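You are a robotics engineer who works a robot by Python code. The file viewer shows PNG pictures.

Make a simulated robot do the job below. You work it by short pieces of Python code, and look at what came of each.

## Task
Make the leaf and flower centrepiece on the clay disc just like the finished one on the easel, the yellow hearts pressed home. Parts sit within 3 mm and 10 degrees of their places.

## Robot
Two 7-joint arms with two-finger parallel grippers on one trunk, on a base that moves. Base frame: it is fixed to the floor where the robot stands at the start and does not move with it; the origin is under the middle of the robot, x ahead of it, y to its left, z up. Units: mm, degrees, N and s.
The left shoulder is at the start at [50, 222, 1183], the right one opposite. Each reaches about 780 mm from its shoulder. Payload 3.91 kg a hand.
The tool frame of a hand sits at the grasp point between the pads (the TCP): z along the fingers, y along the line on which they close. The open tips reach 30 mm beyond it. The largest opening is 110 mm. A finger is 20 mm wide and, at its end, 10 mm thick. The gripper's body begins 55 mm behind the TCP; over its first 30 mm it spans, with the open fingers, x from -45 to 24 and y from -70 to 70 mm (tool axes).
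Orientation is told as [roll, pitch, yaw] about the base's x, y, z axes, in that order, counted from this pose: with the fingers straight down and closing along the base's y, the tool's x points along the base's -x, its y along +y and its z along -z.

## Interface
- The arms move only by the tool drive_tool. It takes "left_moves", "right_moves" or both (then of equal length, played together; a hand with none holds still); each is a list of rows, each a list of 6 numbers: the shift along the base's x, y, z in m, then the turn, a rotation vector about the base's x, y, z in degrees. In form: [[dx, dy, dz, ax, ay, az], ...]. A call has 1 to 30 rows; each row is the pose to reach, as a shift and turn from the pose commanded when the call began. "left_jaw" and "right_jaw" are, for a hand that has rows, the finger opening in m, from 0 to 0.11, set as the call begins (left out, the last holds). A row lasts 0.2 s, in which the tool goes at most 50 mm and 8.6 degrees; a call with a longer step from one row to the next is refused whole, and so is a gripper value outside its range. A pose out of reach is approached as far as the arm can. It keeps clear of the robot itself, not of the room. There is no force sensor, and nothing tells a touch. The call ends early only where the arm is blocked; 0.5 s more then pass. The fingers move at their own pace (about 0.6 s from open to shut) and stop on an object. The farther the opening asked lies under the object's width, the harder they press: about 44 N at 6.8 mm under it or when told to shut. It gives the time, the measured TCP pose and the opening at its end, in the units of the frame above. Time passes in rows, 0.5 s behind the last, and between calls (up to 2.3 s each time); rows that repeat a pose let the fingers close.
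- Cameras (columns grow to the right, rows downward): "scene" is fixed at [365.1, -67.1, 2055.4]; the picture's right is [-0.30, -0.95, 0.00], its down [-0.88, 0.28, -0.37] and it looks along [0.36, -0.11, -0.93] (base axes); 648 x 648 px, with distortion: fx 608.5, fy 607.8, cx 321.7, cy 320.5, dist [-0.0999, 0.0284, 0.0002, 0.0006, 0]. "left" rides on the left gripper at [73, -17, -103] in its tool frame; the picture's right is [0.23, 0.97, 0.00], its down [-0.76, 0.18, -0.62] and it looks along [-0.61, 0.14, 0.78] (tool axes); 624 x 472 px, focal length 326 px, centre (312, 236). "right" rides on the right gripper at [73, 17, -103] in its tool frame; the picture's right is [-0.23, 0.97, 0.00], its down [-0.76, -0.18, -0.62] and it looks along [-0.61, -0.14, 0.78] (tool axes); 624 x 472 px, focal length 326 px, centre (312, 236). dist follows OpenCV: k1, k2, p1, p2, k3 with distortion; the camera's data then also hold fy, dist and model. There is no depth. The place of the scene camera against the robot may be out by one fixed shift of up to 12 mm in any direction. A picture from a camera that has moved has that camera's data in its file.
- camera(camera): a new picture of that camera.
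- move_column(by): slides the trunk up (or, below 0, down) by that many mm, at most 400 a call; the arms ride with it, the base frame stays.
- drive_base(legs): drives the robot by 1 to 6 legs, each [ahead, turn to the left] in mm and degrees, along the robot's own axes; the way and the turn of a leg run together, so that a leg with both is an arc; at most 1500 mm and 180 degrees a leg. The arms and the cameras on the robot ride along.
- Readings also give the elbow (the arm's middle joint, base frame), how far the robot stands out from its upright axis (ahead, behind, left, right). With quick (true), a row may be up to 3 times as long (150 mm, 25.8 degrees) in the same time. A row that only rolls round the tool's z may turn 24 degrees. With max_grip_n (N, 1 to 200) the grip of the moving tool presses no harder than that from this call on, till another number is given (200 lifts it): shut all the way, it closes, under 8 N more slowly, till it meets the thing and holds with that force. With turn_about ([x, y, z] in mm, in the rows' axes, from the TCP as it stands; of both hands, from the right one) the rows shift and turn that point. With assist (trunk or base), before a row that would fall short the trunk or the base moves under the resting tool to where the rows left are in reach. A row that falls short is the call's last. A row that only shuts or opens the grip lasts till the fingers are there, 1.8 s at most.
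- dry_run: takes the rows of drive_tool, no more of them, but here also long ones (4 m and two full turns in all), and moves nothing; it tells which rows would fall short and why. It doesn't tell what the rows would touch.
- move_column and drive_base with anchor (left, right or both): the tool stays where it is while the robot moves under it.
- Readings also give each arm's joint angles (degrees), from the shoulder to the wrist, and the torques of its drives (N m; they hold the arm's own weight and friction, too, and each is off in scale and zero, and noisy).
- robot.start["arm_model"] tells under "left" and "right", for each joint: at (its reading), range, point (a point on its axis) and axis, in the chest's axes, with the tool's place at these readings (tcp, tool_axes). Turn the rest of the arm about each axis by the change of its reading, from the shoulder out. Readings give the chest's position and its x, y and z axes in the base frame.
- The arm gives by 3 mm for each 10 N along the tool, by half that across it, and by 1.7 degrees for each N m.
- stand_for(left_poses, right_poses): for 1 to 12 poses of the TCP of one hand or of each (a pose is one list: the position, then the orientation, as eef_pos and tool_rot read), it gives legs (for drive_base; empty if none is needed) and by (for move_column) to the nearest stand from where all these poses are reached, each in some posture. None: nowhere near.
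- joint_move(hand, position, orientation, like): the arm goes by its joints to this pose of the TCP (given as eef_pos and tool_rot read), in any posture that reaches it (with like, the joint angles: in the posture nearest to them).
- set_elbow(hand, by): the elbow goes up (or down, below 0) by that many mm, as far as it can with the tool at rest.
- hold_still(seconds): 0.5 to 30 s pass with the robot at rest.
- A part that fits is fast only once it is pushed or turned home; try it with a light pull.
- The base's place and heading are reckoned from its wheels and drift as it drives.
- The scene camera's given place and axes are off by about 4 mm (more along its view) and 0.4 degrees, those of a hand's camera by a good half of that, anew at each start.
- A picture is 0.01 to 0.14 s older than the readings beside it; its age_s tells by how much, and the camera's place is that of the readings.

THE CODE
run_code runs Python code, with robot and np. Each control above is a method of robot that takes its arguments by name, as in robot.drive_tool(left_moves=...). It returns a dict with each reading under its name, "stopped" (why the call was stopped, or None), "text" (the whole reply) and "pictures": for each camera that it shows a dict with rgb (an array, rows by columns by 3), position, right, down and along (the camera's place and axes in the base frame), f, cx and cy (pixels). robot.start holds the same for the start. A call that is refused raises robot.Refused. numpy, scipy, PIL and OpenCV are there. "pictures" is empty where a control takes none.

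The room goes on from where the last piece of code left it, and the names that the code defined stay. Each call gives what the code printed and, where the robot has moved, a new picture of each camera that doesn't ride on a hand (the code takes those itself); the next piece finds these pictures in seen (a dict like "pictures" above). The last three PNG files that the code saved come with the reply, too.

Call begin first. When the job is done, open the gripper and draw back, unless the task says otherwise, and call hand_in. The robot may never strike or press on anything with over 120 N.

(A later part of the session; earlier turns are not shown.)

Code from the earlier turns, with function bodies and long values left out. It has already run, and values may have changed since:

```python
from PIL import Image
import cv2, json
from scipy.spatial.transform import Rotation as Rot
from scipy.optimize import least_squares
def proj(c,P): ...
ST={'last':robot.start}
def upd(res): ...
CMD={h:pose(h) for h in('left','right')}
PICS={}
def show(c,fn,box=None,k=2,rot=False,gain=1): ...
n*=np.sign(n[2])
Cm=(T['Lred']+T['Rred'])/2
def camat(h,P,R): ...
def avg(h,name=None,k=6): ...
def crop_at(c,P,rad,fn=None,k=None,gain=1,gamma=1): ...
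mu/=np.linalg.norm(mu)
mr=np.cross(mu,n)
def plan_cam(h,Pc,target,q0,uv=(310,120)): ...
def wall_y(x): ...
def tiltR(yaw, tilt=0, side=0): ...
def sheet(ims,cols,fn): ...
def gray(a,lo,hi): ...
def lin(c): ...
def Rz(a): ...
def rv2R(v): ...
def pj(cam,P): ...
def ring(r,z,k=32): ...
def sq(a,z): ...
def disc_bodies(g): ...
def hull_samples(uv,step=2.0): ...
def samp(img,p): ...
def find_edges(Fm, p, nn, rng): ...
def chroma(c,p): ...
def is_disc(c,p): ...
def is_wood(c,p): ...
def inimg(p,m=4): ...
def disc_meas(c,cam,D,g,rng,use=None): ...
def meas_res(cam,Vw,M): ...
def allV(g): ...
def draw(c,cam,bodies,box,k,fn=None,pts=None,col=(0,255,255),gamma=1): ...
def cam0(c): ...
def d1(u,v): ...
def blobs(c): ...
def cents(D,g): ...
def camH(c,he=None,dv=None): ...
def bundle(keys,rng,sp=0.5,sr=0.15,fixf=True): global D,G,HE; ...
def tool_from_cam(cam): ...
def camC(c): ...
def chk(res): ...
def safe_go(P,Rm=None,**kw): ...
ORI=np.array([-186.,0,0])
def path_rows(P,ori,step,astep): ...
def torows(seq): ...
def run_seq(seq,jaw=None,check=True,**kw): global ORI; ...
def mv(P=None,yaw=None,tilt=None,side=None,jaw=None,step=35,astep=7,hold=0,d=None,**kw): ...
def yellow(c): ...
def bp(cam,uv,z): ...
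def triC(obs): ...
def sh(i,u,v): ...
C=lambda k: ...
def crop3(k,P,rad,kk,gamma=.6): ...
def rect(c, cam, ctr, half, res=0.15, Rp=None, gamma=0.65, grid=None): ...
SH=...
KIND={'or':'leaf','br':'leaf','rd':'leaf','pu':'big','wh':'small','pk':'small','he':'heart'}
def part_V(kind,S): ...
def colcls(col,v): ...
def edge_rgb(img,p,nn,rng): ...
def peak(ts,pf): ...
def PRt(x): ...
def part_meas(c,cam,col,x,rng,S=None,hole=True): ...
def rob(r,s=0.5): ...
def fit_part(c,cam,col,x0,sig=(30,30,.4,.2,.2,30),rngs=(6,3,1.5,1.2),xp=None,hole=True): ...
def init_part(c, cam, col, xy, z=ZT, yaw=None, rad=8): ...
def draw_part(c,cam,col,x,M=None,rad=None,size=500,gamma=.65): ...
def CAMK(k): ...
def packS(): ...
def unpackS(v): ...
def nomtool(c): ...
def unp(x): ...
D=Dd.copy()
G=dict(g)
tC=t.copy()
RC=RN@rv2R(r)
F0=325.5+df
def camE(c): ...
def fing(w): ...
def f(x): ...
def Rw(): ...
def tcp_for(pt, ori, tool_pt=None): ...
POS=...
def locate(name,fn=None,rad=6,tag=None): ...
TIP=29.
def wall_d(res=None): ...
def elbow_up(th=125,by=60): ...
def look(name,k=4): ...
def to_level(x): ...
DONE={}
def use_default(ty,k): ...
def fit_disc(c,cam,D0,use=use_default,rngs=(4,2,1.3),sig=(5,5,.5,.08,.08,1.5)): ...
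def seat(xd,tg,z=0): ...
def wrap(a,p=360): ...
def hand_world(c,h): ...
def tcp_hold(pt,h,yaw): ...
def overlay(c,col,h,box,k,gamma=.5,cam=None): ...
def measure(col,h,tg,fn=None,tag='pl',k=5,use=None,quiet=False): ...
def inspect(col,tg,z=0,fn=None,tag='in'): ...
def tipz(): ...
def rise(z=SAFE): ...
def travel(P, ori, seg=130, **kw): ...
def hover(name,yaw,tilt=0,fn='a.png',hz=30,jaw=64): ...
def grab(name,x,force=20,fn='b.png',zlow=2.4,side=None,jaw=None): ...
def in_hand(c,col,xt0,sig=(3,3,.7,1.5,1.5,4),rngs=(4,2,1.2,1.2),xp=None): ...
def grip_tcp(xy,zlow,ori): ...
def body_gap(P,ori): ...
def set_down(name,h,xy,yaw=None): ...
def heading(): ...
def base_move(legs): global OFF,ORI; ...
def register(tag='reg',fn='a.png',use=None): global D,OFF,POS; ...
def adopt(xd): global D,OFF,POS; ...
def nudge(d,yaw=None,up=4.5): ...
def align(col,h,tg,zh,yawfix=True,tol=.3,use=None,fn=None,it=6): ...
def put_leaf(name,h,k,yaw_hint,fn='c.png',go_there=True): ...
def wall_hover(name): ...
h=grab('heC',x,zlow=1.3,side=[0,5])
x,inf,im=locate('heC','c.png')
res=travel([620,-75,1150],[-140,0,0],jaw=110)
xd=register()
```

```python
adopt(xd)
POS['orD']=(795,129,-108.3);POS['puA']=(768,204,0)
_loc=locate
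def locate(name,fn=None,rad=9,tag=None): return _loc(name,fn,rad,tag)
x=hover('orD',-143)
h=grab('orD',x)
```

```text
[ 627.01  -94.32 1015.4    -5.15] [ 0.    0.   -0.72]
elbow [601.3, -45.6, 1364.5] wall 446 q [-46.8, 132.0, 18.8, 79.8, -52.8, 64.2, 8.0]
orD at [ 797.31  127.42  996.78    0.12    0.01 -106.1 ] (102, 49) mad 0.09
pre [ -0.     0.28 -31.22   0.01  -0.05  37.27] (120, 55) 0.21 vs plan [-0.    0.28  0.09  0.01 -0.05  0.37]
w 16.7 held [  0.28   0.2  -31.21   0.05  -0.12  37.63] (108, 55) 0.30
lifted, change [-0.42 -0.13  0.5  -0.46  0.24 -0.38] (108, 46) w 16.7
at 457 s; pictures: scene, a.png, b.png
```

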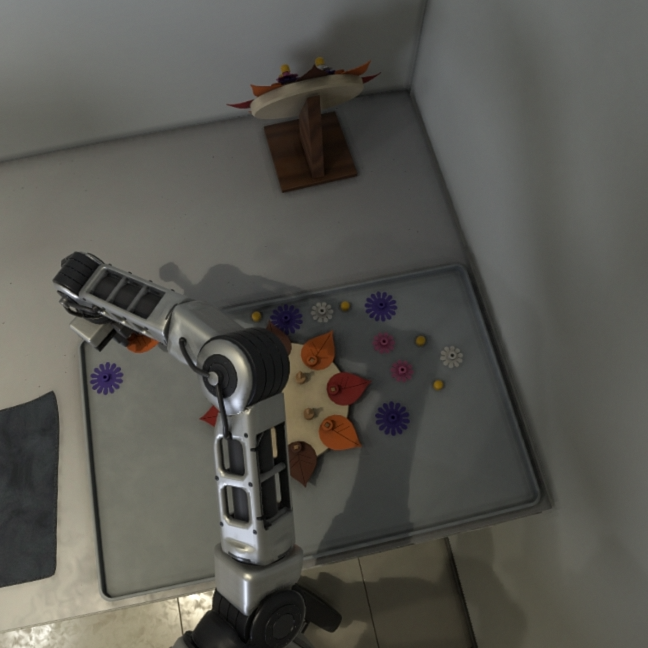

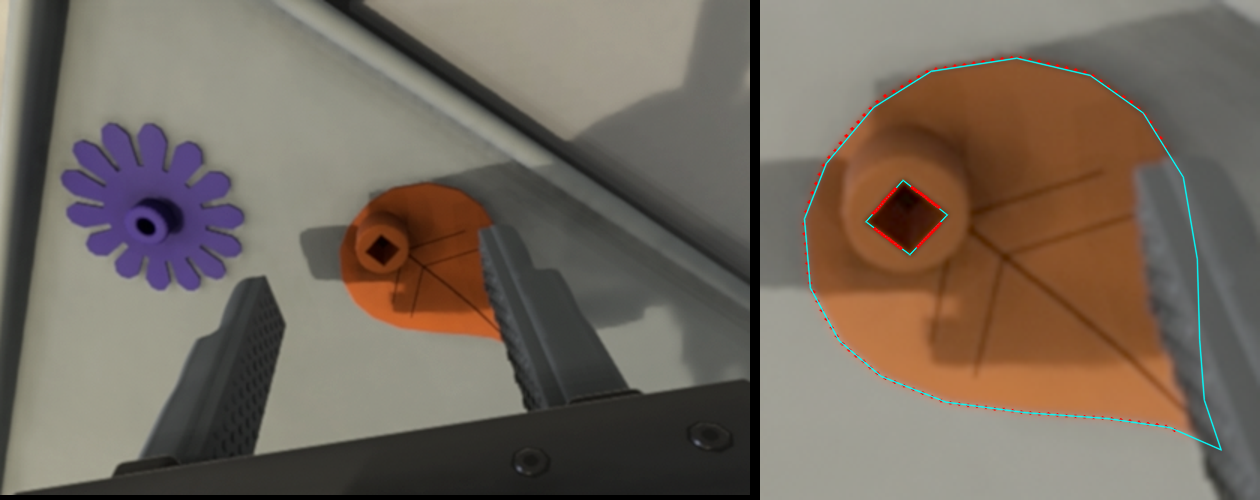

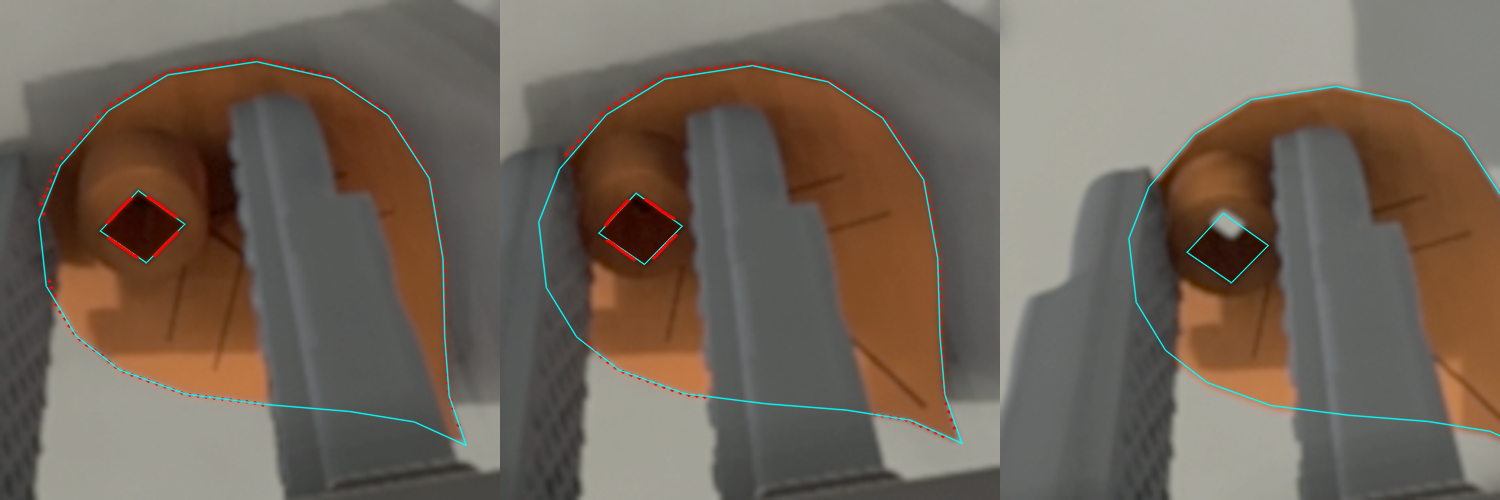

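```python
put_leaf('orD',h,1,2)
```

```text
elbow [482.3, -226.1, 1327.1] wall 253 q [33.7, 111.6, -44.7, 111.5, -76.4, 75.7, -136.3]
disc [ 627.02  -95.01 1015.33   -5.12] n 239 5 mad 0.33 sd [0.1  0.11 0.24] | slip [-0.48  0.18  0.59  0.06  0.2  -0.33] (108, 36) | err [ -0.02  -0.59 -19.36] yaw 0.22
disc [ 627.1   -94.82 1015.61   -5.11] n 239 5 mad 0.40 sd [0.1  0.11 0.25] | slip [-0.53  0.13  0.73  0.08  0.22 -0.27] (109, 47) | err [  0.28   0.45 -13.89] yaw 0.27
disc [ 626.65  -94.62 1015.16   -5.  ] n 244 5 mad 0.34 sd [0.1  0.1  0.23] | slip [-0.54  0.12  0.75  0.06  0.23 -0.26] (108, 47) | err [ -0.88   0.23 -14.22] yaw 0.35
disc [ 626.93  -94.88 1015.44   -5.05] n 239 5 mad 0.35 sd [0.1  0.11 0.24] | slip [-0.54  0.13  0.78  0.05  0.26 -0.28] (109, 49) | err [  0.28  -0.13 -14.12] yaw 0.25
disc [ 626.53  -95.02 1015.42   -5.06] n 251 5 mad 0.37 sd [0.1  0.1  0.23] | slip [-0.49  0.12  0.74  0.1   0.22 -0.24] (108, 56) | err [ 0.09 -0.01 -7.54] yaw 0.31
disc [ 626.75  -95.19 1015.41   -5.09] n 257 5 mad 0.39 sd [0.1  0.1  0.24] | slip [-0.08  0.21  0.31  0.11  0.06 -0.3 ] (108, 55) | err [ 0.2  -0.24 -1.54] yaw 0.19
disc [ 627.06  -94.8  1015.73   -5.02] 201 | part off seat [-0.32  0.51  1.29] tilt [-0.58  0.71] yaw -0.7 (122, 0) 0.09
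at 474 s; pictures: scene, c.png
```

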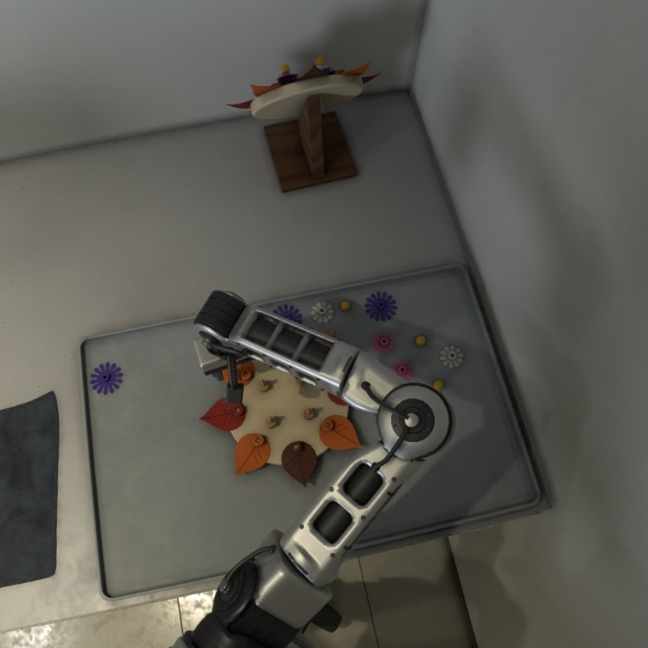

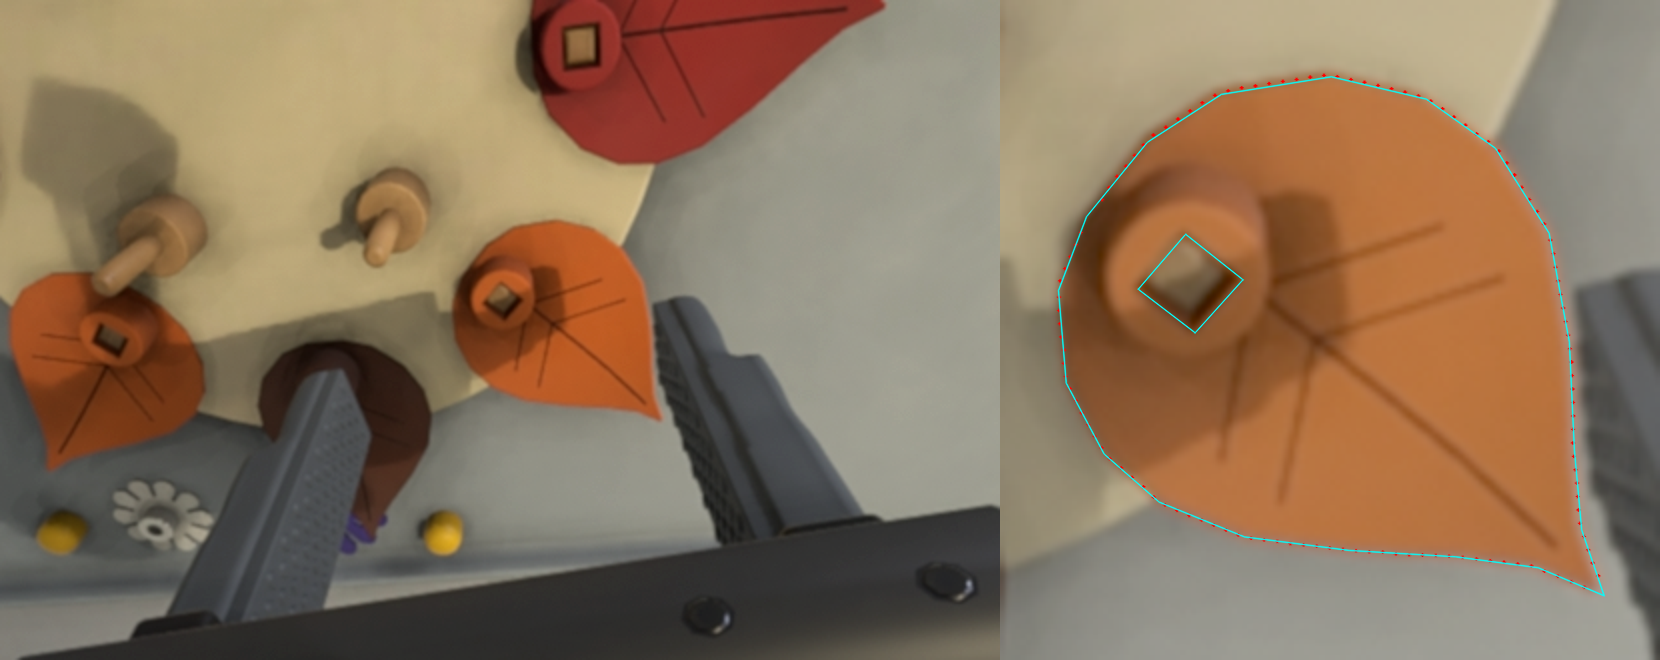

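```python
LV=[]
rise(1096)
for i,yaw in enumerate((0,-55,-110,-165,-220,-275)):
    P=np.r_[D[:2],1135]+(-5 if i%2 else 25)*tiltR(yaw)[:,0]
    res=mv(P,yaw,jaw=110);look('L%d'%i,4);LV.append('L%d'%i)
print(chk(res))
LM={}  # name -> pose in disc frame
for tg,nm in DONE.items(): LM[nm[0]]=np.r_[Rz(45*tg[1])@[G['rp'],0,1.0],0,0,45*tg[1]]
def compose(xd,xl):
    t0,R0=PRt(xd);t1,R1=PRt(xl);return t0+R0@t1,R0@R1
def cam_in(xd,cam):
    t0,R0=PRt(xd);return (R0.T@(cam[0]-t0),R0.T@cam[1],cam[2])
PV={k:part_V(k,SH[k])[0] for k in SH}
BIAS={'or':.3,'br':.1,'rd':.1,'pu':0.,'pk':0.,'wh':0.,'he':0.}
XD={k:fit_disc(PICS[k],camE(PICS[k]),D)[0] for k in LV};names=list(LM);VD=allV(G)
for rng in(3,1.5):
    MD={};ML={}
    for k in LV:
        c=PICS[k];cd=cam_in(XD[k],camE(c));MD[k]=disc_meas(c,cd,np.zeros(4),G,rng,use_default)
        for nm in names:
            M=part_meas(c,cd,nm[:2],LM[nm],rng,hole=False)
            if len(M)>15: ML[k,nm]=M
    x0=np.r_[np.concatenate([XD[k] for k in LV]),np.concatenate([LM[n_] for n_ in names]),BIAS['or'],BIAS['br'],BIAS['rd']];CE={k:camE(PICS[k]) for k in LV}
    def f(x):
        xd={k:x[6*i:6*i+6] for i,k in enumerate(LV)};b=6*len(LV);lm={n_:x[b+6*i:b+6*i+6] for i,n_ in enumerate(names)};bi=dict(zip(('or','br','rd'),x[-3:]))
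        cd={k:cam_in(xd[k],CE[k]) for k in LV};out=[];VW={n_:PV['leaf']@PRt(lm[n_])[1].T+lm[n_][:3] for n_ in names}
        for k in LV: out+=[rob(meas_res(cd[k],VD,MD[k]))/1.2,(xd[k]-np.r_[D[:3],0,0,D[3]])/[.7,.7,.5,.08,.08,.15]]
        for (k,n_),M in ML.items(): out.append(rob(meas_res(cd[k],VW[n_],M)+bi[n_[:2]])/1.)
        return np.concatenate(out)
    sol=least_squares(f,x0,max_nfev=8);x=sol.x
    XD={k:x[6*i:6*i+6] for i,k in enumerate(LV)};b=6*len(LV);LM={n_:x[b+6*i:b+6*i+6] for i,n_ in enumerate(names)};BIAS.update(zip(('or','br','rd'),x[-3:]))
for tg,nm in sorted(DONE.items()):
    l_=LM[nm[0]];print(tg,nm,'off',l_[:3]-Rz(45*tg[1])@[G['rp'],0,0],'tilt',l_[3:5],'yaw %.1f'%wrap(l_[5]-45*tg[1]),sum(len(M) for (k,n_),M in ML.items() if n_==nm[0]))
print(BIAS);print(np.array(list(XD.values())))
sheet([show(PICS[k],None,(0,0,624,320),1.2,gain=1.15) for k in LV],2,'a.png')
```

```text
elbow [388.4, -223.3, 1401.7] wall 246 q [37.9, 135.9, -50.1, 120.8, -60.4, 71.6, 128.1]
('peg', 0) ['brB'] off [ 0.41 -0.1   0.75] tilt [-0.26 -0.38] yaw -0.6 418
('peg', 1) ['orD'] off [0.11 0.34 1.37] tilt [-0.57  0.23] yaw -0.4 486
('peg', 2) ['rdA'] off [ 0.15 -0.02  0.94] tilt [-0.24  0.05] yaw 0.4 434
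('peg', 3) ['orB'] off [0.04 0.5  1.4 ] tilt [-0.54 -0.68] yaw 0.2 381
('peg', 4) ['brA'] off [-0.25 -0.57  0.87] tilt [-0.1  -0.18] yaw 0.4 488
('peg', 5) ['orC'] off [-0.04 -0.01  1.96] tilt [ 1.  -1.4] yaw 0.6 493
('peg', 6) ['rdB'] off [-0.41 -0.47  0.92] tilt [-0.19  0.11] yaw 0.5 408
('peg', 7) ['orA'] off [0.36 0.12 1.34] tilt [-0.51  0.41] yaw -0.6 374
{'or': np.float64(0.043399563263122304), 'br': np.float64(0.00596216904475196), 'rd': np.float64(-0.02679309024629266), 'pu': 0.0, 'pk': 0.0, 'wh': 0.0, 'he': 0.0}
[[ 627.97  -95.3  1015.32   -0.08    0.04   -5.18]
 [ 627.02  -94.39 1015.55    0.      0.01   -5.12]
 [ 626.34  -95.13 1015.22    0.04    0.02   -5.19]
 [ 626.52  -94.99 1015.81    0.05   -0.     -5.18]
 [ 626.75  -95.21 1015.6    -0.04   -0.04   -5.18]
 [ 626.84  -94.19 1015.61   -0.01   -0.     -5.04]]
at 486 s; pictures: scene, a.png
```

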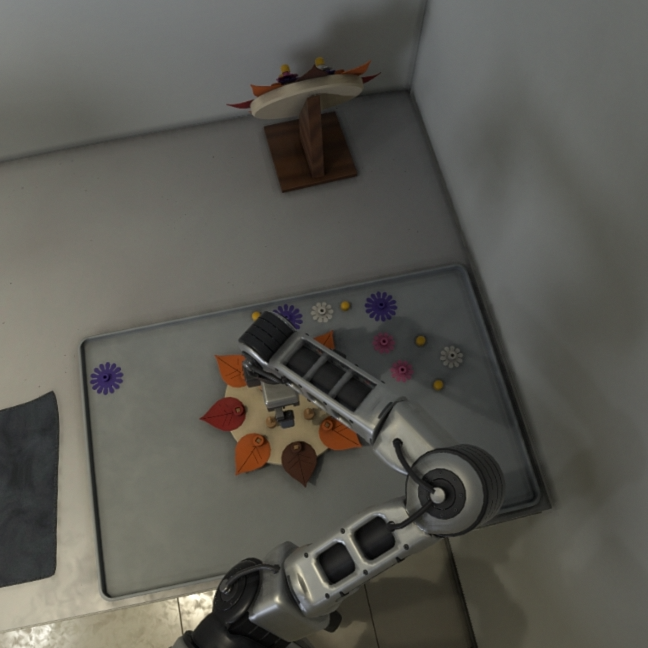

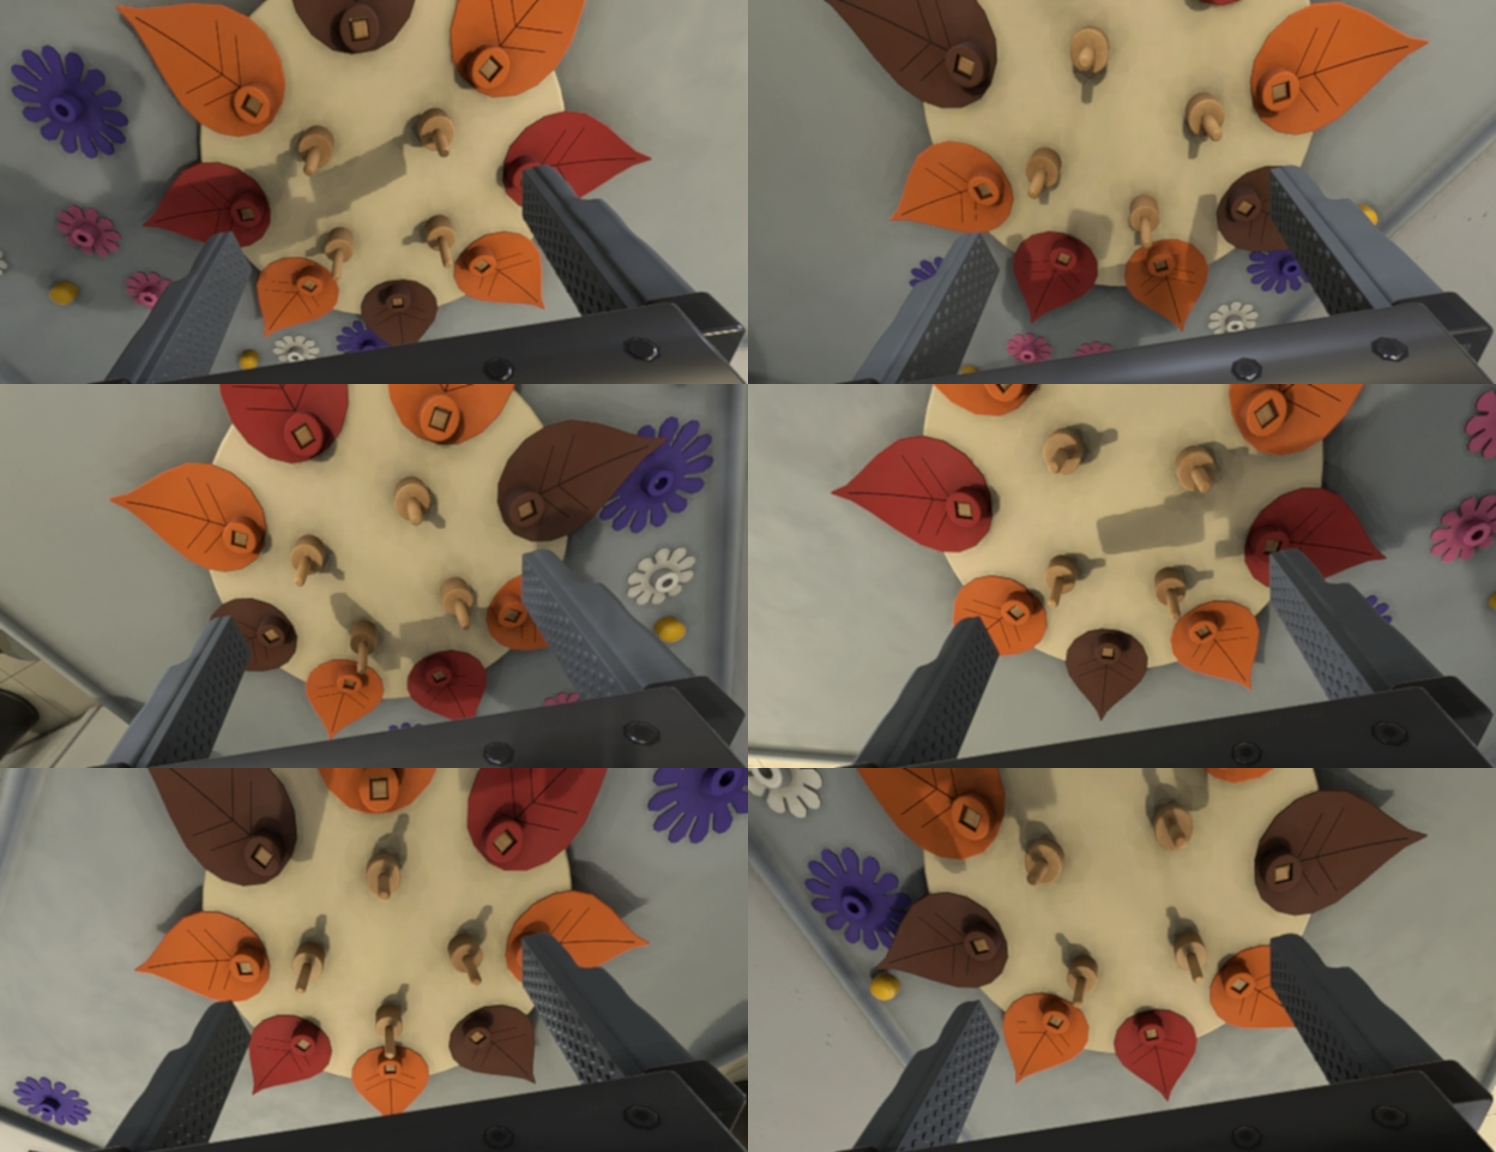

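```python
MK=['m1','m2','m3','m4','m5','m6']
def camN(c):
    p,Rt=nomtool(c);return (p+Rt@tC,Rt@RC,F0)
RM0=np.c_[mu,-mr,n];OM0=Cm-10.5*n
HP=np.array([Rz(45+90*j)@[G['rn'],0,35.] for j in range(4)])
TP=np.array([Rz(45*k)@[G['rp']+68.8,0,10.6] for k in range(8)])
def cr(k,P,rad,kk,u,v):
    c=PICS[k];uu,vv=np.round(proj(c,P)[0]);return (uu-rad+(u+.5)/kk-.5,vv-rad+(v+.5)/kk-.5)
dd=lambda az,el:np.cos(np.radians(el))*(np.cos(np.radians(az))*mu+np.sin(np.radians(az))*mr)+np.sin(np.radians(el))*n
# heart centres (j) and leaf tips (k) read from the crops shown earlier
ob_=[('m1',Cm,100,6,{2:(537,551),0:(858,607)},{5:(165,612)}),
     ('m2',Cm,115,6,{2:(602,660),3:(709,653),1:(839,649),0:(972,643)},{6:(132,848),5:(247,806),2:(1286,758)}),
     ('m3',Cm,135,5,{3:(630,640),1:(814,610),0:(896,582)},{6:(152,897),2:(1278,641)}),
     ('m4',Cm+20*n+25*mu,110,6,{3:(615,630),0:(938,754)},{7:(249,569),0:(1217,799)}),
     ('m5',Cm+20*n+30*dd(22,-8),75,9,{2:(510,737),3:(692,704),1:(922,858),0:(1158,848)},{7:(171,799)}),
     ('m6',Cm+20*n+30*dd(65,-9),75,9,{2:(537,672),1:(683,846),3:(944,862),0:(1047,1010)},{6:(223,600),7:(1262,1185)})]
def mpose(x): return OM0+x[:3],rv2R(x[3:6])@RM0
def mcam(k,x):
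    o,Rc,f_=camN(PICS[k]);t0,R0=mpose(x);i=MK.index(k);return (R0.T@(o+x[7+3*i:10+3*i]-t0),R0.T@Rc,f_)
def f(x):
    out=[x[7:]/.8]
    for k,P,rad,kk,hs,ts in ob_:
        cam=mcam(k,x)
        for j,uv in hs.items(): out.append((pj(cam,HP[j]+[0,0,7+x[6]])-cr(k,P,rad,kk,*uv))/.5)
        for j,uv in ts.items(): out.append((pj(cam,TP[j])-cr(k,P,rad,kk,*uv))/.7)
    return np.concatenate(out)
sm=least_squares(f,np.zeros(7+18),loss='soft_l1');XM=sm.x;print(XM[:7],np.abs(sm.fun).mean(),np.abs(sm.fun).max())
def rect_fl(k,j,z,half,res=.16,gamma=.55):
    return rect(PICS[k],mcam(k,XM),HP[j]*[1,1,0]+[0,0,z],half,res,gamma=gamma)
def over_model(k,j,phb,phs,rad=42,kk=11):
    cam=mcam(k,XM);c=PICS[k];u,v=np.round(pj(cam,HP[j]*[1,1,.75])).astype(int);box=(u-rad,v-rad*2//3,u+rad,v+rad*2//3)
    im=np.array(draw(c,cam,[PV['heart']+HP[j]+[0,0,XM[6]]],box,kk,gamma=.5))
    g=lambda p:tuple(int(v) for v in np.round(((p-box[:2]+.5)*kk-.5)*16))
    for kind,ph,z,colr in(('big',phb,16.7,(0,255,0)),('small',phs,25.9,(255,255,0))):
        if ph is None: continue
        N=SH[kind]['N'];R_=SH[kind]['o'][-1,0]
        for i in range(N):
            P=HP[j]*[1,1,0]+Rz(ph+360*i/N)@[R_,0,z+.5]
            if (P-HP[j])[:2]@(cam[0]-HP[j])[:2]>0: cv2.circle(im,g(pj(cam,P)),40,colr,-1,cv2.LINE_AA,4)
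    return Image.fromarray(im)
sheet([over_model(k,j,0,0,kk=9) for k,j in(('m4',3),('m4',0),('m5',3),('m5',0),('m6',3),('m6',2))],2,'a.png')
```

```text
[-31.34  -9.92   7.7    0.14  -0.02  -1.18   1.95] 0.460976006887265 3.3143822133210885
at 486 s; pictures: a.png
```

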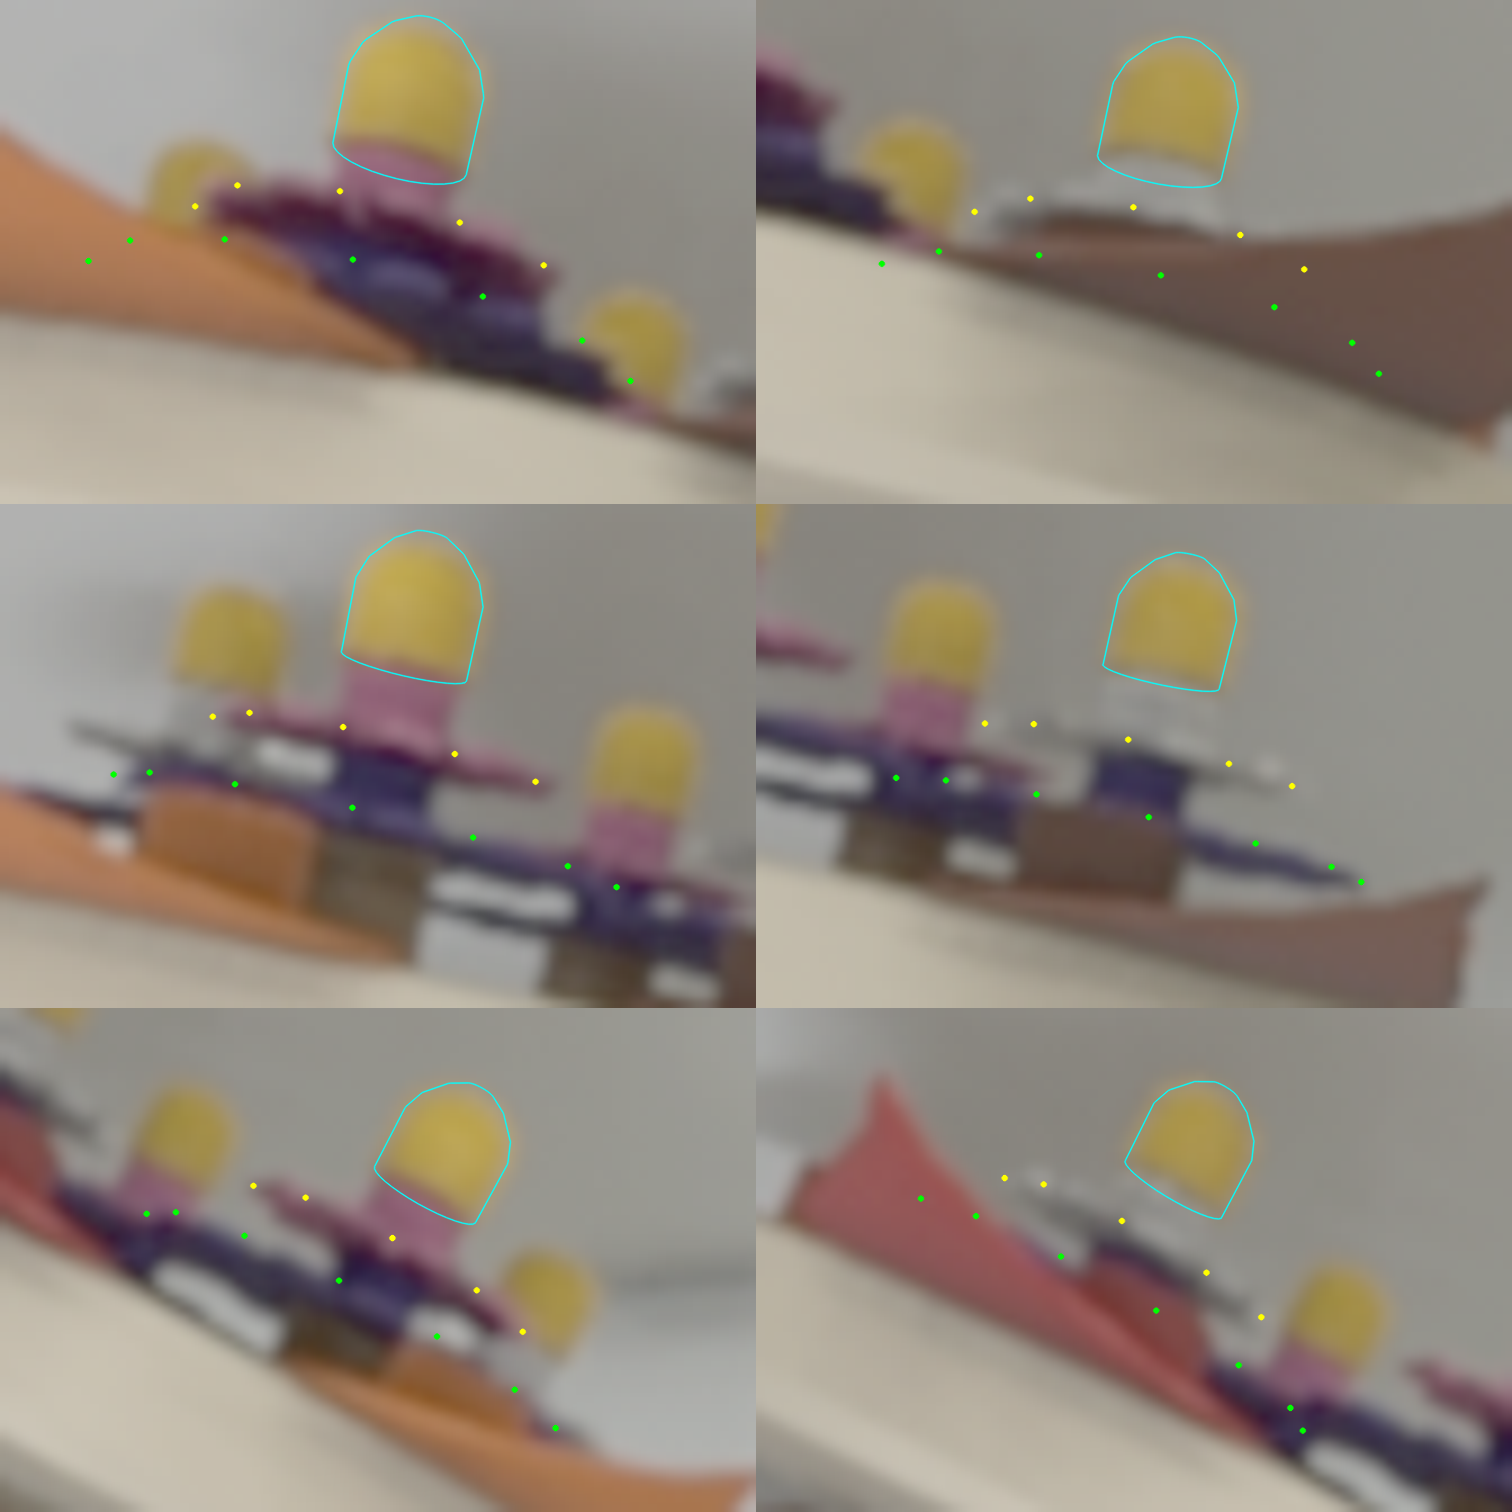

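```python
def bg_ok(c,p):
    a,b=chroma(c,p);return ((a>0.06)&(a<0.19)&(b>0.2)&(b<0.45))|((abs(a)<0.07)&(b>0.03)&(b<0.2))
def fit_disc(c,cam,D0,use=use_default,rngs=(4,2,1.3),sig=(5,5,.5,.08,.08,1.5),skip=()):
    x=np.r_[D0[:3],0,0,D0[3]];xp=x.copy();V=allV(G);sig=np.array(sig,float)
    VL={n_:PV[KIND[n_[:2]]]@PRt(l_)[1].T+l_[:3] for n_,l_ in LM.items() if n_ not in skip}
    for rng in rngs:
        cd=cam_in(x,cam);M=disc_meas(c,cd,np.zeros(4),G,rng,use);ML={}
        for n_ in VL:
            u=pj(cd,LM[n_][:3]);zc=((LM[n_][:3]-cd[0])@cd[1])[2]
            if zc<50 or not(-120<u[0]<740 and -150<u[1]<330): continue
            m=part_meas(c,cd,n_[:2],LM[n_],rng,hole=False)
            if len(m) and KIND[n_[:2]]=='leaf': m=m[bg_ok(c,m[:,5:7]+2.5*m[:,3:5])]
            if len(m)>8: ML[n_]=m
        def f(x):
            cd=cam_in(x,cam);s_=max(.5,rng/4)
            return np.concatenate([rob(meas_res(cd,V,M),s_)/1.4]+[rob(meas_res(cd,VL[n_],m),s_)/1.2 for n_,m in ML.items()]+[(x-xp)/sig])
        s=least_squares(f,x,max_nfev=15);x=s.x
    cd=cam_in(x,cam);r=np.concatenate([meas_res(cd,V,M)]+[meas_res(cd,VL[n_],m) for n_,m in ML.items()]);MA=np.vstack([M]+list(ML.values()))
    return x,dict(M=MA,n=len(MA),nb=len(set(M[:,7]))+len(ML),mad=float(np.median(abs(r))),sd=np.sqrt(np.diag(np.linalg.inv(s.jac.T@s.jac))),ML=ML)
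D=np.r_[np.mean([XD[k][:2] for k in LV],0),1015.45,np.mean([XD[k][5] for k in LV])];print(D)
def remap(nm,keys,x0=None,sig=(2,2,2,2,2,5)):
    # pose of one placed part in the disc frame from some pictures
    col=nm[:2];x=np.array(LM[nm] if x0 is None else x0,float);xp=x.copy();V=PV[KIND[col]];sig=np.array(sig,float)
    if col=='he':sig[5]=.01
    cds={k:cam_in(fit_disc(PICS[k],camE(PICS[k]),D,skip=(nm,))[0],camE(PICS[k])) for k in keys}
    for rng in(3,1.5,1.2):
        Ms={k:part_meas(PICS[k],cds[k],col,x,rng,hole=False) for k in keys}
        def f(x):
            t0,Rp=PRt(x);Vw=V@Rp.T+t0;return np.concatenate([rob(meas_res(cds[k],Vw,Ms[k])) for k in keys]+[(x-xp)/sig])
        s=least_squares(f,x,max_nfev=10);x=s.x
    LM[nm]=x;return x,cds,Ms
S_,_=seat(np.r_[D[:3],0,0,D[3]],('peg',5))
mv(tcp_for(np.r_[S_[:2],1090],[-140,0,0]),-140,jaw=0)
mv(tcp_for(S_+[0,0,20],ORI),step=15)
mv(tcp_for(S_+[0,0,13.0],ORI),step=1.5,hold=1)
c=look('pr');xd,di=fit_disc(c,camE(c),D,skip=('orC',));p,Rt=tool_from_cam(camE(c));print('tip over disc',(p+Rt@[0,0,TIP]-xd[:3])[2],xd,di['n'],di['mad'])
mv(d=[0,0,15],step=6);rise(1090);mv(jaw=110,hold=2);look('q0');mv(yaw=-200);look('q1')
print(LM['orC']);print(remap('orC',['q0','q1'])[0])
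```

```text
[ 626.91  -94.87 1015.45   -5.15]
tip over disc 13.89471622107817 [ 626.7   -94.83 1014.9    -0.03   -0.02   -5.09] 538 0.24261920426355557
[-58.66 -58.63   1.96   1.    -1.4  225.61]
[-58.48 -58.85   1.94   0.84  -1.17 225.34]
at 498 s; pictures: scene
```

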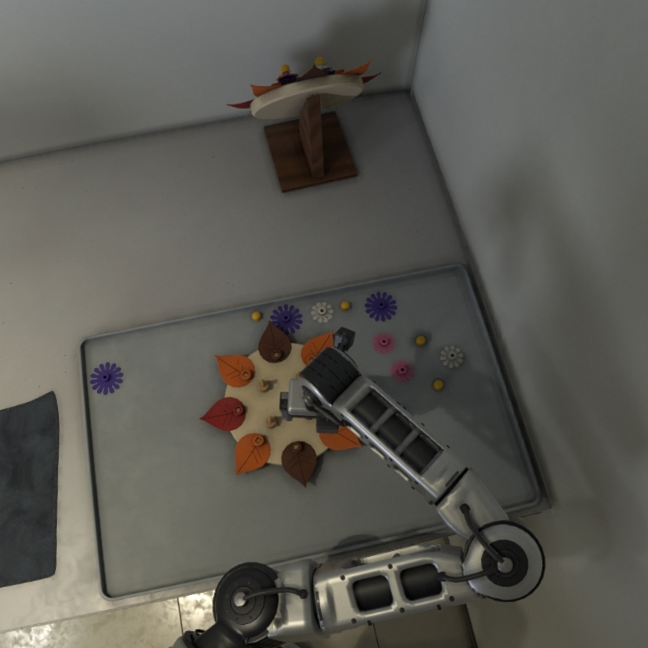

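```python
def tip_over(skip=()):
    c=look('pr');xd,di=fit_disc(c,camE(c),D,skip=skip,sig=(5,5,2,.1,.1,1.5));p,Rt=tool_from_cam(camE(c));t0,Rd=PRt(xd);return Rd.T@(p+Rt@[0,0,TIP]-t0),xd
mv(tcp_for(np.r_[S_[:2],1090],[-140,0,0]),-140,jaw=0)
mv(tcp_for(S_+[0,0,18],ORI),step=15)
for z in(16,14,12.5,11):
    res=mv(tcp_for(S_+[0,0,z],ORI),step=1.);t_,xd=tip_over(('orC',));print(z,t_,xd[[0,1,5]],res['right_joint torques'])
mv(d=[0,0,15],step=6);rise(1090);mv(jaw=110,hold=2);look('q0');mv(yaw=-200);look('q1')
print(remap('orC',['q0','q1'])[0])
```

```text
16 [-58.52 -58.31  15.93] [626.96 -95.12  -5.08] [-2.79, 2.1, 4.03, -0.75, -0.07, -0.1, 0.08]
14 [-58.58 -58.31  14.02] [626.68 -95.13  -5.09] [-2.95, 1.97, 3.73, -0.55, -0.09, -0.08, 0.06]
12.5 [-58.55 -58.26  13.94] [626.66 -95.19  -5.1 ] [-3.01, 1.46, 2.92, -0.23, -0.04, -0.2, 0.09]
11 [-58.56 -58.27  13.87] [626.53 -95.67  -5.12] [-3.16, 1.28, 2.37, -0.16, 0.0, -0.23, 0.06]
[-58.52 -58.85   1.86   0.87  -1.   225.4 ]
at 511 s; pictures: scene
```

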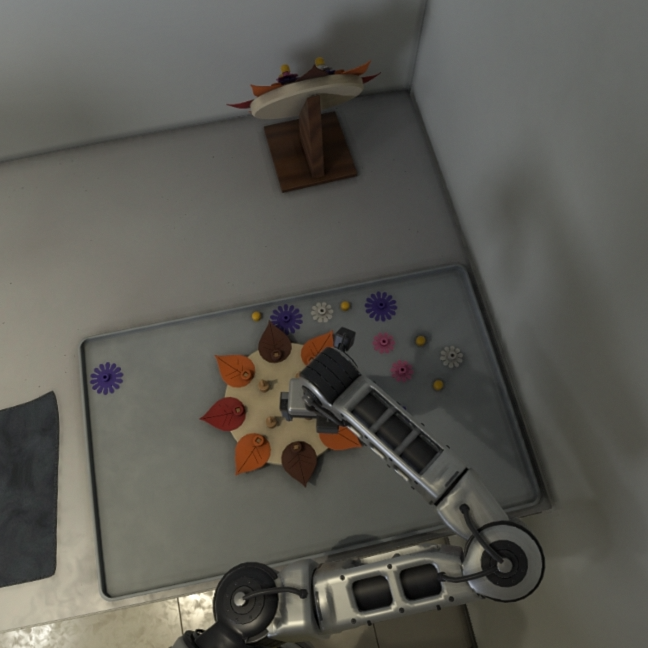

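```python
PH={'big':[14,10.5,14,10.5],'small':[16,21,16,21]}
def over_pin(name,h,j,yaw_hint,fn='c.png'):
    col=name[:2];kind=KIND[col];tg=('pin',j);S_,_=seat(np.r_[D[:3],0,0,D[3]],tg)
    yaw=yaw_hint if kind=='heart' else yaw_hint+wrap(D[3]+PH[kind][j]-h[5]-yaw_hint,360/SH[kind]['N'])
    res=travel(tcp_hold(S_+[0,0,70],h,yaw),[yaw,0,0])
    res=mv(tcp_hold(S_+[0,0,51],h,yaw),step=10);print(chk(res))
    return align(col,h,tg,46.5,yawfix=False,fn=fn)
x=hover('puD',-96)
h=grab('puD',x,zlow=1.0)
e,h2,xd=over_pin('puD',h,2,-140)
```

```text
time: 515.8
left_eef_pos: [278.9, 520.8, 1380.8]
left_tool_rot: [0.0, -0.2, 39.8]
left_grip_width: 109.9
left_joint angles: [148.6, 41.6, -102.0, 92.3, -44.0, 114.9, -123.5]
left_joint torques: [7.63, -1.82, 3.76, -2.73, 0.07, 0.21, 0.01]
left_elbow: [29.8, 580.5, 1432.9]
right_eef_pos: [547.0, -262.4, 1059.9]
right_tool_rot: [-0.1, 0.0, -96.4]
right_grip_width: 64.0
right_joint angles: [115.7, 147.0, -86.5, 114.2, -103.5, 114.7, -80.3]
right_joint torques: [-4.26, -3.75, 4.43, 1.67, 0.16, -0.03, 0.09]
right_elbow: [282.2, -257.7, 1132.5]
right hand out of reach, approached as far as the arm can: row 3 (row 3: joint 2, 6 at its end (1 is at the shoulder); short by 5.0 mm and 0.0 degrees)
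right joints allow a turn about the tool's z of: [250.0, -90.0]
trunk travel left (down, up): [-478.0, 4.0]
robot x, y, heading: [151.9, 154.3, 39.7]
stands out: [376.0, 293.0, 473.0, 630.0]
chest position: [153.1, 157.1, 1237.5]
chest axes: [[0.7694, 0.6388, 0.0002], [-0.6388, 0.7694, -0.0003], [-0.0003, 0.0001, 1.0]]
Traceback (most recent call last):
  File "code78", line 9, in <module>
    x=hover('puD',-96)
  File "code49", line 19, in hover
    res=mv(grip_tcp(np.array(p[:2]),ZT+hz,ori),step=25);print(chk(res))
  File "code33", line 29, in mv
    return run_seq(seq,jaw,**kw)
  File "code33", line 20, in run_seq
    ORI=np.array([e[2]+360*round((part[-1][1][0]-e[2])/360),-e[1],e[0]]);raise RuntimeError('stopped: %s'%res['stopped'])
                                                                         ^^^^^^^^^^^^^^^^^^^^^^^^^^^^^^^^^^^^^^^^^^^^^^^^
RuntimeError: stopped: None
at 516 s; pictures: scene
```

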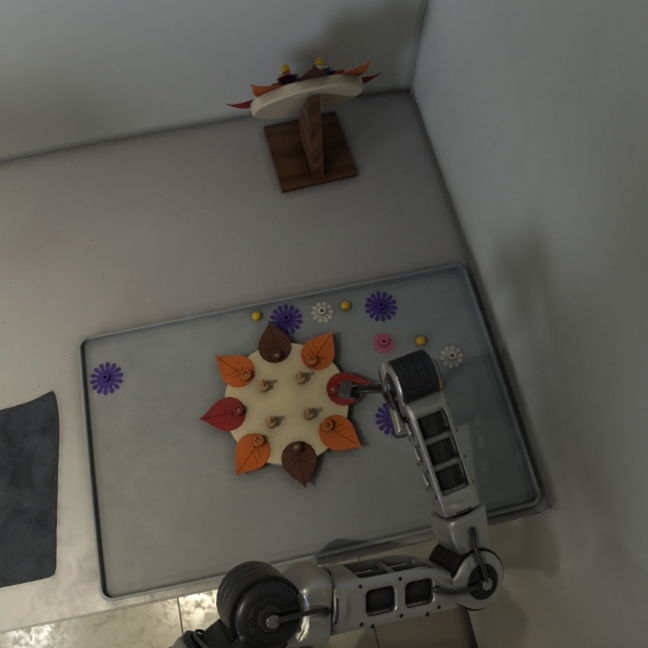

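```python
res=upd(robot.set_elbow(hand='right',by=220));print(chk(res),res['right_eef_pos'],res['right_tool_rot'],ORI)
def elbow_up(th=125,by=60):
    ez=ST['last']['right_elbow'][2]
    if wall_d()<th or ez<1325:
        res=upd(robot.set_elbow(hand='right',by=float(max(by if wall_d()<th else 0,1385-ez))));print('raised',chk(res))
ORI=np.array([ORI[0],0.,0.]);CMD['right']=(CMD['right'][0],tiltR(*ORI))
rise(1090);elbow_up()
RR=[]
for P,yw in(([600,-150,1125],-110),([620,-90,1125],-140),([600,-110,1120],-96)):
    res=mv(P,yw,jaw=110);elbow_up();c=look('reg');xd,di=fit_disc(c,camE(c),D,sig=(5,5,2,.08,.08,1.5));RR.append(xd)
    print(xd,di['n'],di['mad'],Rot.from_matrix(nomtool(c)[1]@Rw().T).as_rotvec(degrees=True),chk(res))
```

```text
elbow [285.2, -256.4, 1134.4] wall 202 q [115.6, 146.9, -86.4, 114.2, -103.4, 114.6, -80.2] [547.1, -262.5, 1060.2] [-0.1, 0.0, -96.4] [-96.4  -0.   -0.1]
raised elbow [268.7, -275.7, 1246.4] wall 181 q [89.4, 146.3, -76.0, 112.4, -84.3, 102.7, -77.2]
raised elbow [334.5, -241.8, 1384.6] wall 222 q [50.2, 141.3, -63.5, 120.5, -63.7, 74.6, -47.4]
[ 627.32  -94.7  1014.48   -0.02   -0.05   -5.15] 644 0.16401815729896366 [ 0.22  0.19 -0.13] elbow [345.2, -282.1, 1263.3] wall 182 q [83.6, 130.9, -71.9, 120.7, -79.4, 99.4, -38.7]
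[ 627.29  -95.   1014.85    0.03   -0.05   -5.15] 852 0.1691106143199864 [ 0.36 -0.03 -0.04] elbow [384.0, -231.6, 1391.2] wall 237 q [42.1, 134.8, -52.9, 122.7, -62.8, 72.7, -5.7]
[ 626.76  -94.73 1014.71    0.     -0.04   -5.25] 770 0.20095828478774896 [0.14 0.04 0.01] elbow [355.4, -250.2, 1368.8] wall 215 q [52.4, 136.2, -59.8, 125.2, -67.0, 76.9, -51.0]
at 524 s; pictures: scene
```

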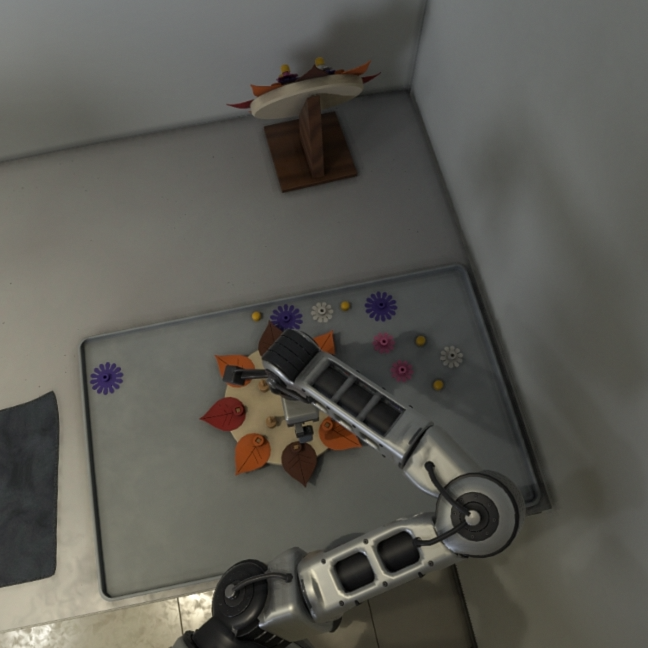

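```python
adopt(np.mean(RR,0))
x=hover('puA',-140)
h=grab('puA',x,zlow=1.0)
e,h2,xd=over_pin('puA',h,1,-200)
```

```text
[ 627.12  -94.81 1015.4    -5.18] [0.   0.   0.24]
raised elbow [598.0, -21.5, 1372.9] wall 470 q [131.1, 43.4, -145.8, 78.8, -55.8, 74.2, 15.5]
elbow [615.3, -24.5, 1329.7] wall 469 q [120.1, 48.2, -136.6, 80.4, -65.6, 71.8, 19.6]
puA at [771.55 201.96 996.96   0.01  -0.02  10.1 ] (155, 24) mad 0.10
pre [ -0.26  -0.33 -29.83   0.     0.01 150.14] (122, 24) 0.17 vs plan [-0.26 -0.33 -0.01  0.    0.01  0.04]
w 12.8 held [ -0.14   0.32 -29.83   0.02   0.01 150.07] (122, 21) 0.20
lifted, change [ 0.11 -0.07 -0.29  0.24  0.14  0.11] (187, 2) w 12.8
raised elbow [598.5, -19.3, 1373.8] wall 472 q [131.0, 43.5, -145.5, 77.9, -55.8, 74.9, 15.2]
raised elbow [573.1, -136.5, 1331.9] wall 352 q [144.7, 67.3, -145.0, 102.3, -72.4, 83.8, 42.9]
raised elbow [491.6, -207.4, 1350.8] wall 273 q [19.0, 114.5, -20.5, 119.4, -69.6, 78.9, 56.3]
elbow [391.6, -227.0, 1397.6] wall 242 q [38.9, 133.9, -52.9, 131.1, -66.7, 65.8, 59.4]
disc [ 627.11  -95.27 1015.96   -5.17] n 652 11 mad 0.18 sd [0.05 0.06 0.11] | slip [ 0.34 -0.06 -0.31  0.06 -0.12  0.17] (189, 11) | err [ -0.55  -0.16 -50.37] yaw 175.93
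disc [ 627.01  -94.47 1015.69   -5.15] n 656 11 mad 0.17 sd [0.05 0.06 0.11] | slip [ 0.29 -0.03 -0.24  0.06 -0.11  0.2 ] (190, 10) | err [ -0.03   0.83 -46.86] yaw 175.94
disc [ 626.55  -94.4  1015.4    -5.25] n 659 11 mad 0.17 sd [0.05 0.06 0.11] | slip [ 0.3  -0.06 -0.25  0.08 -0.13  0.17] (192, 11) | err [ -0.34   0.09 -47.02] yaw 175.97
disc [ 626.62  -94.42 1015.23   -5.25] n 652 11 mad 0.18 sd [0.05 0.06 0.11] | slip [ 0.3  -0.06 -0.25  0.06 -0.12  0.18] (192, 11) | err [  0.04  -0.   -47.27] yaw 175.97
at 552 s; pictures: scene, a.png, b.png, c.png
```

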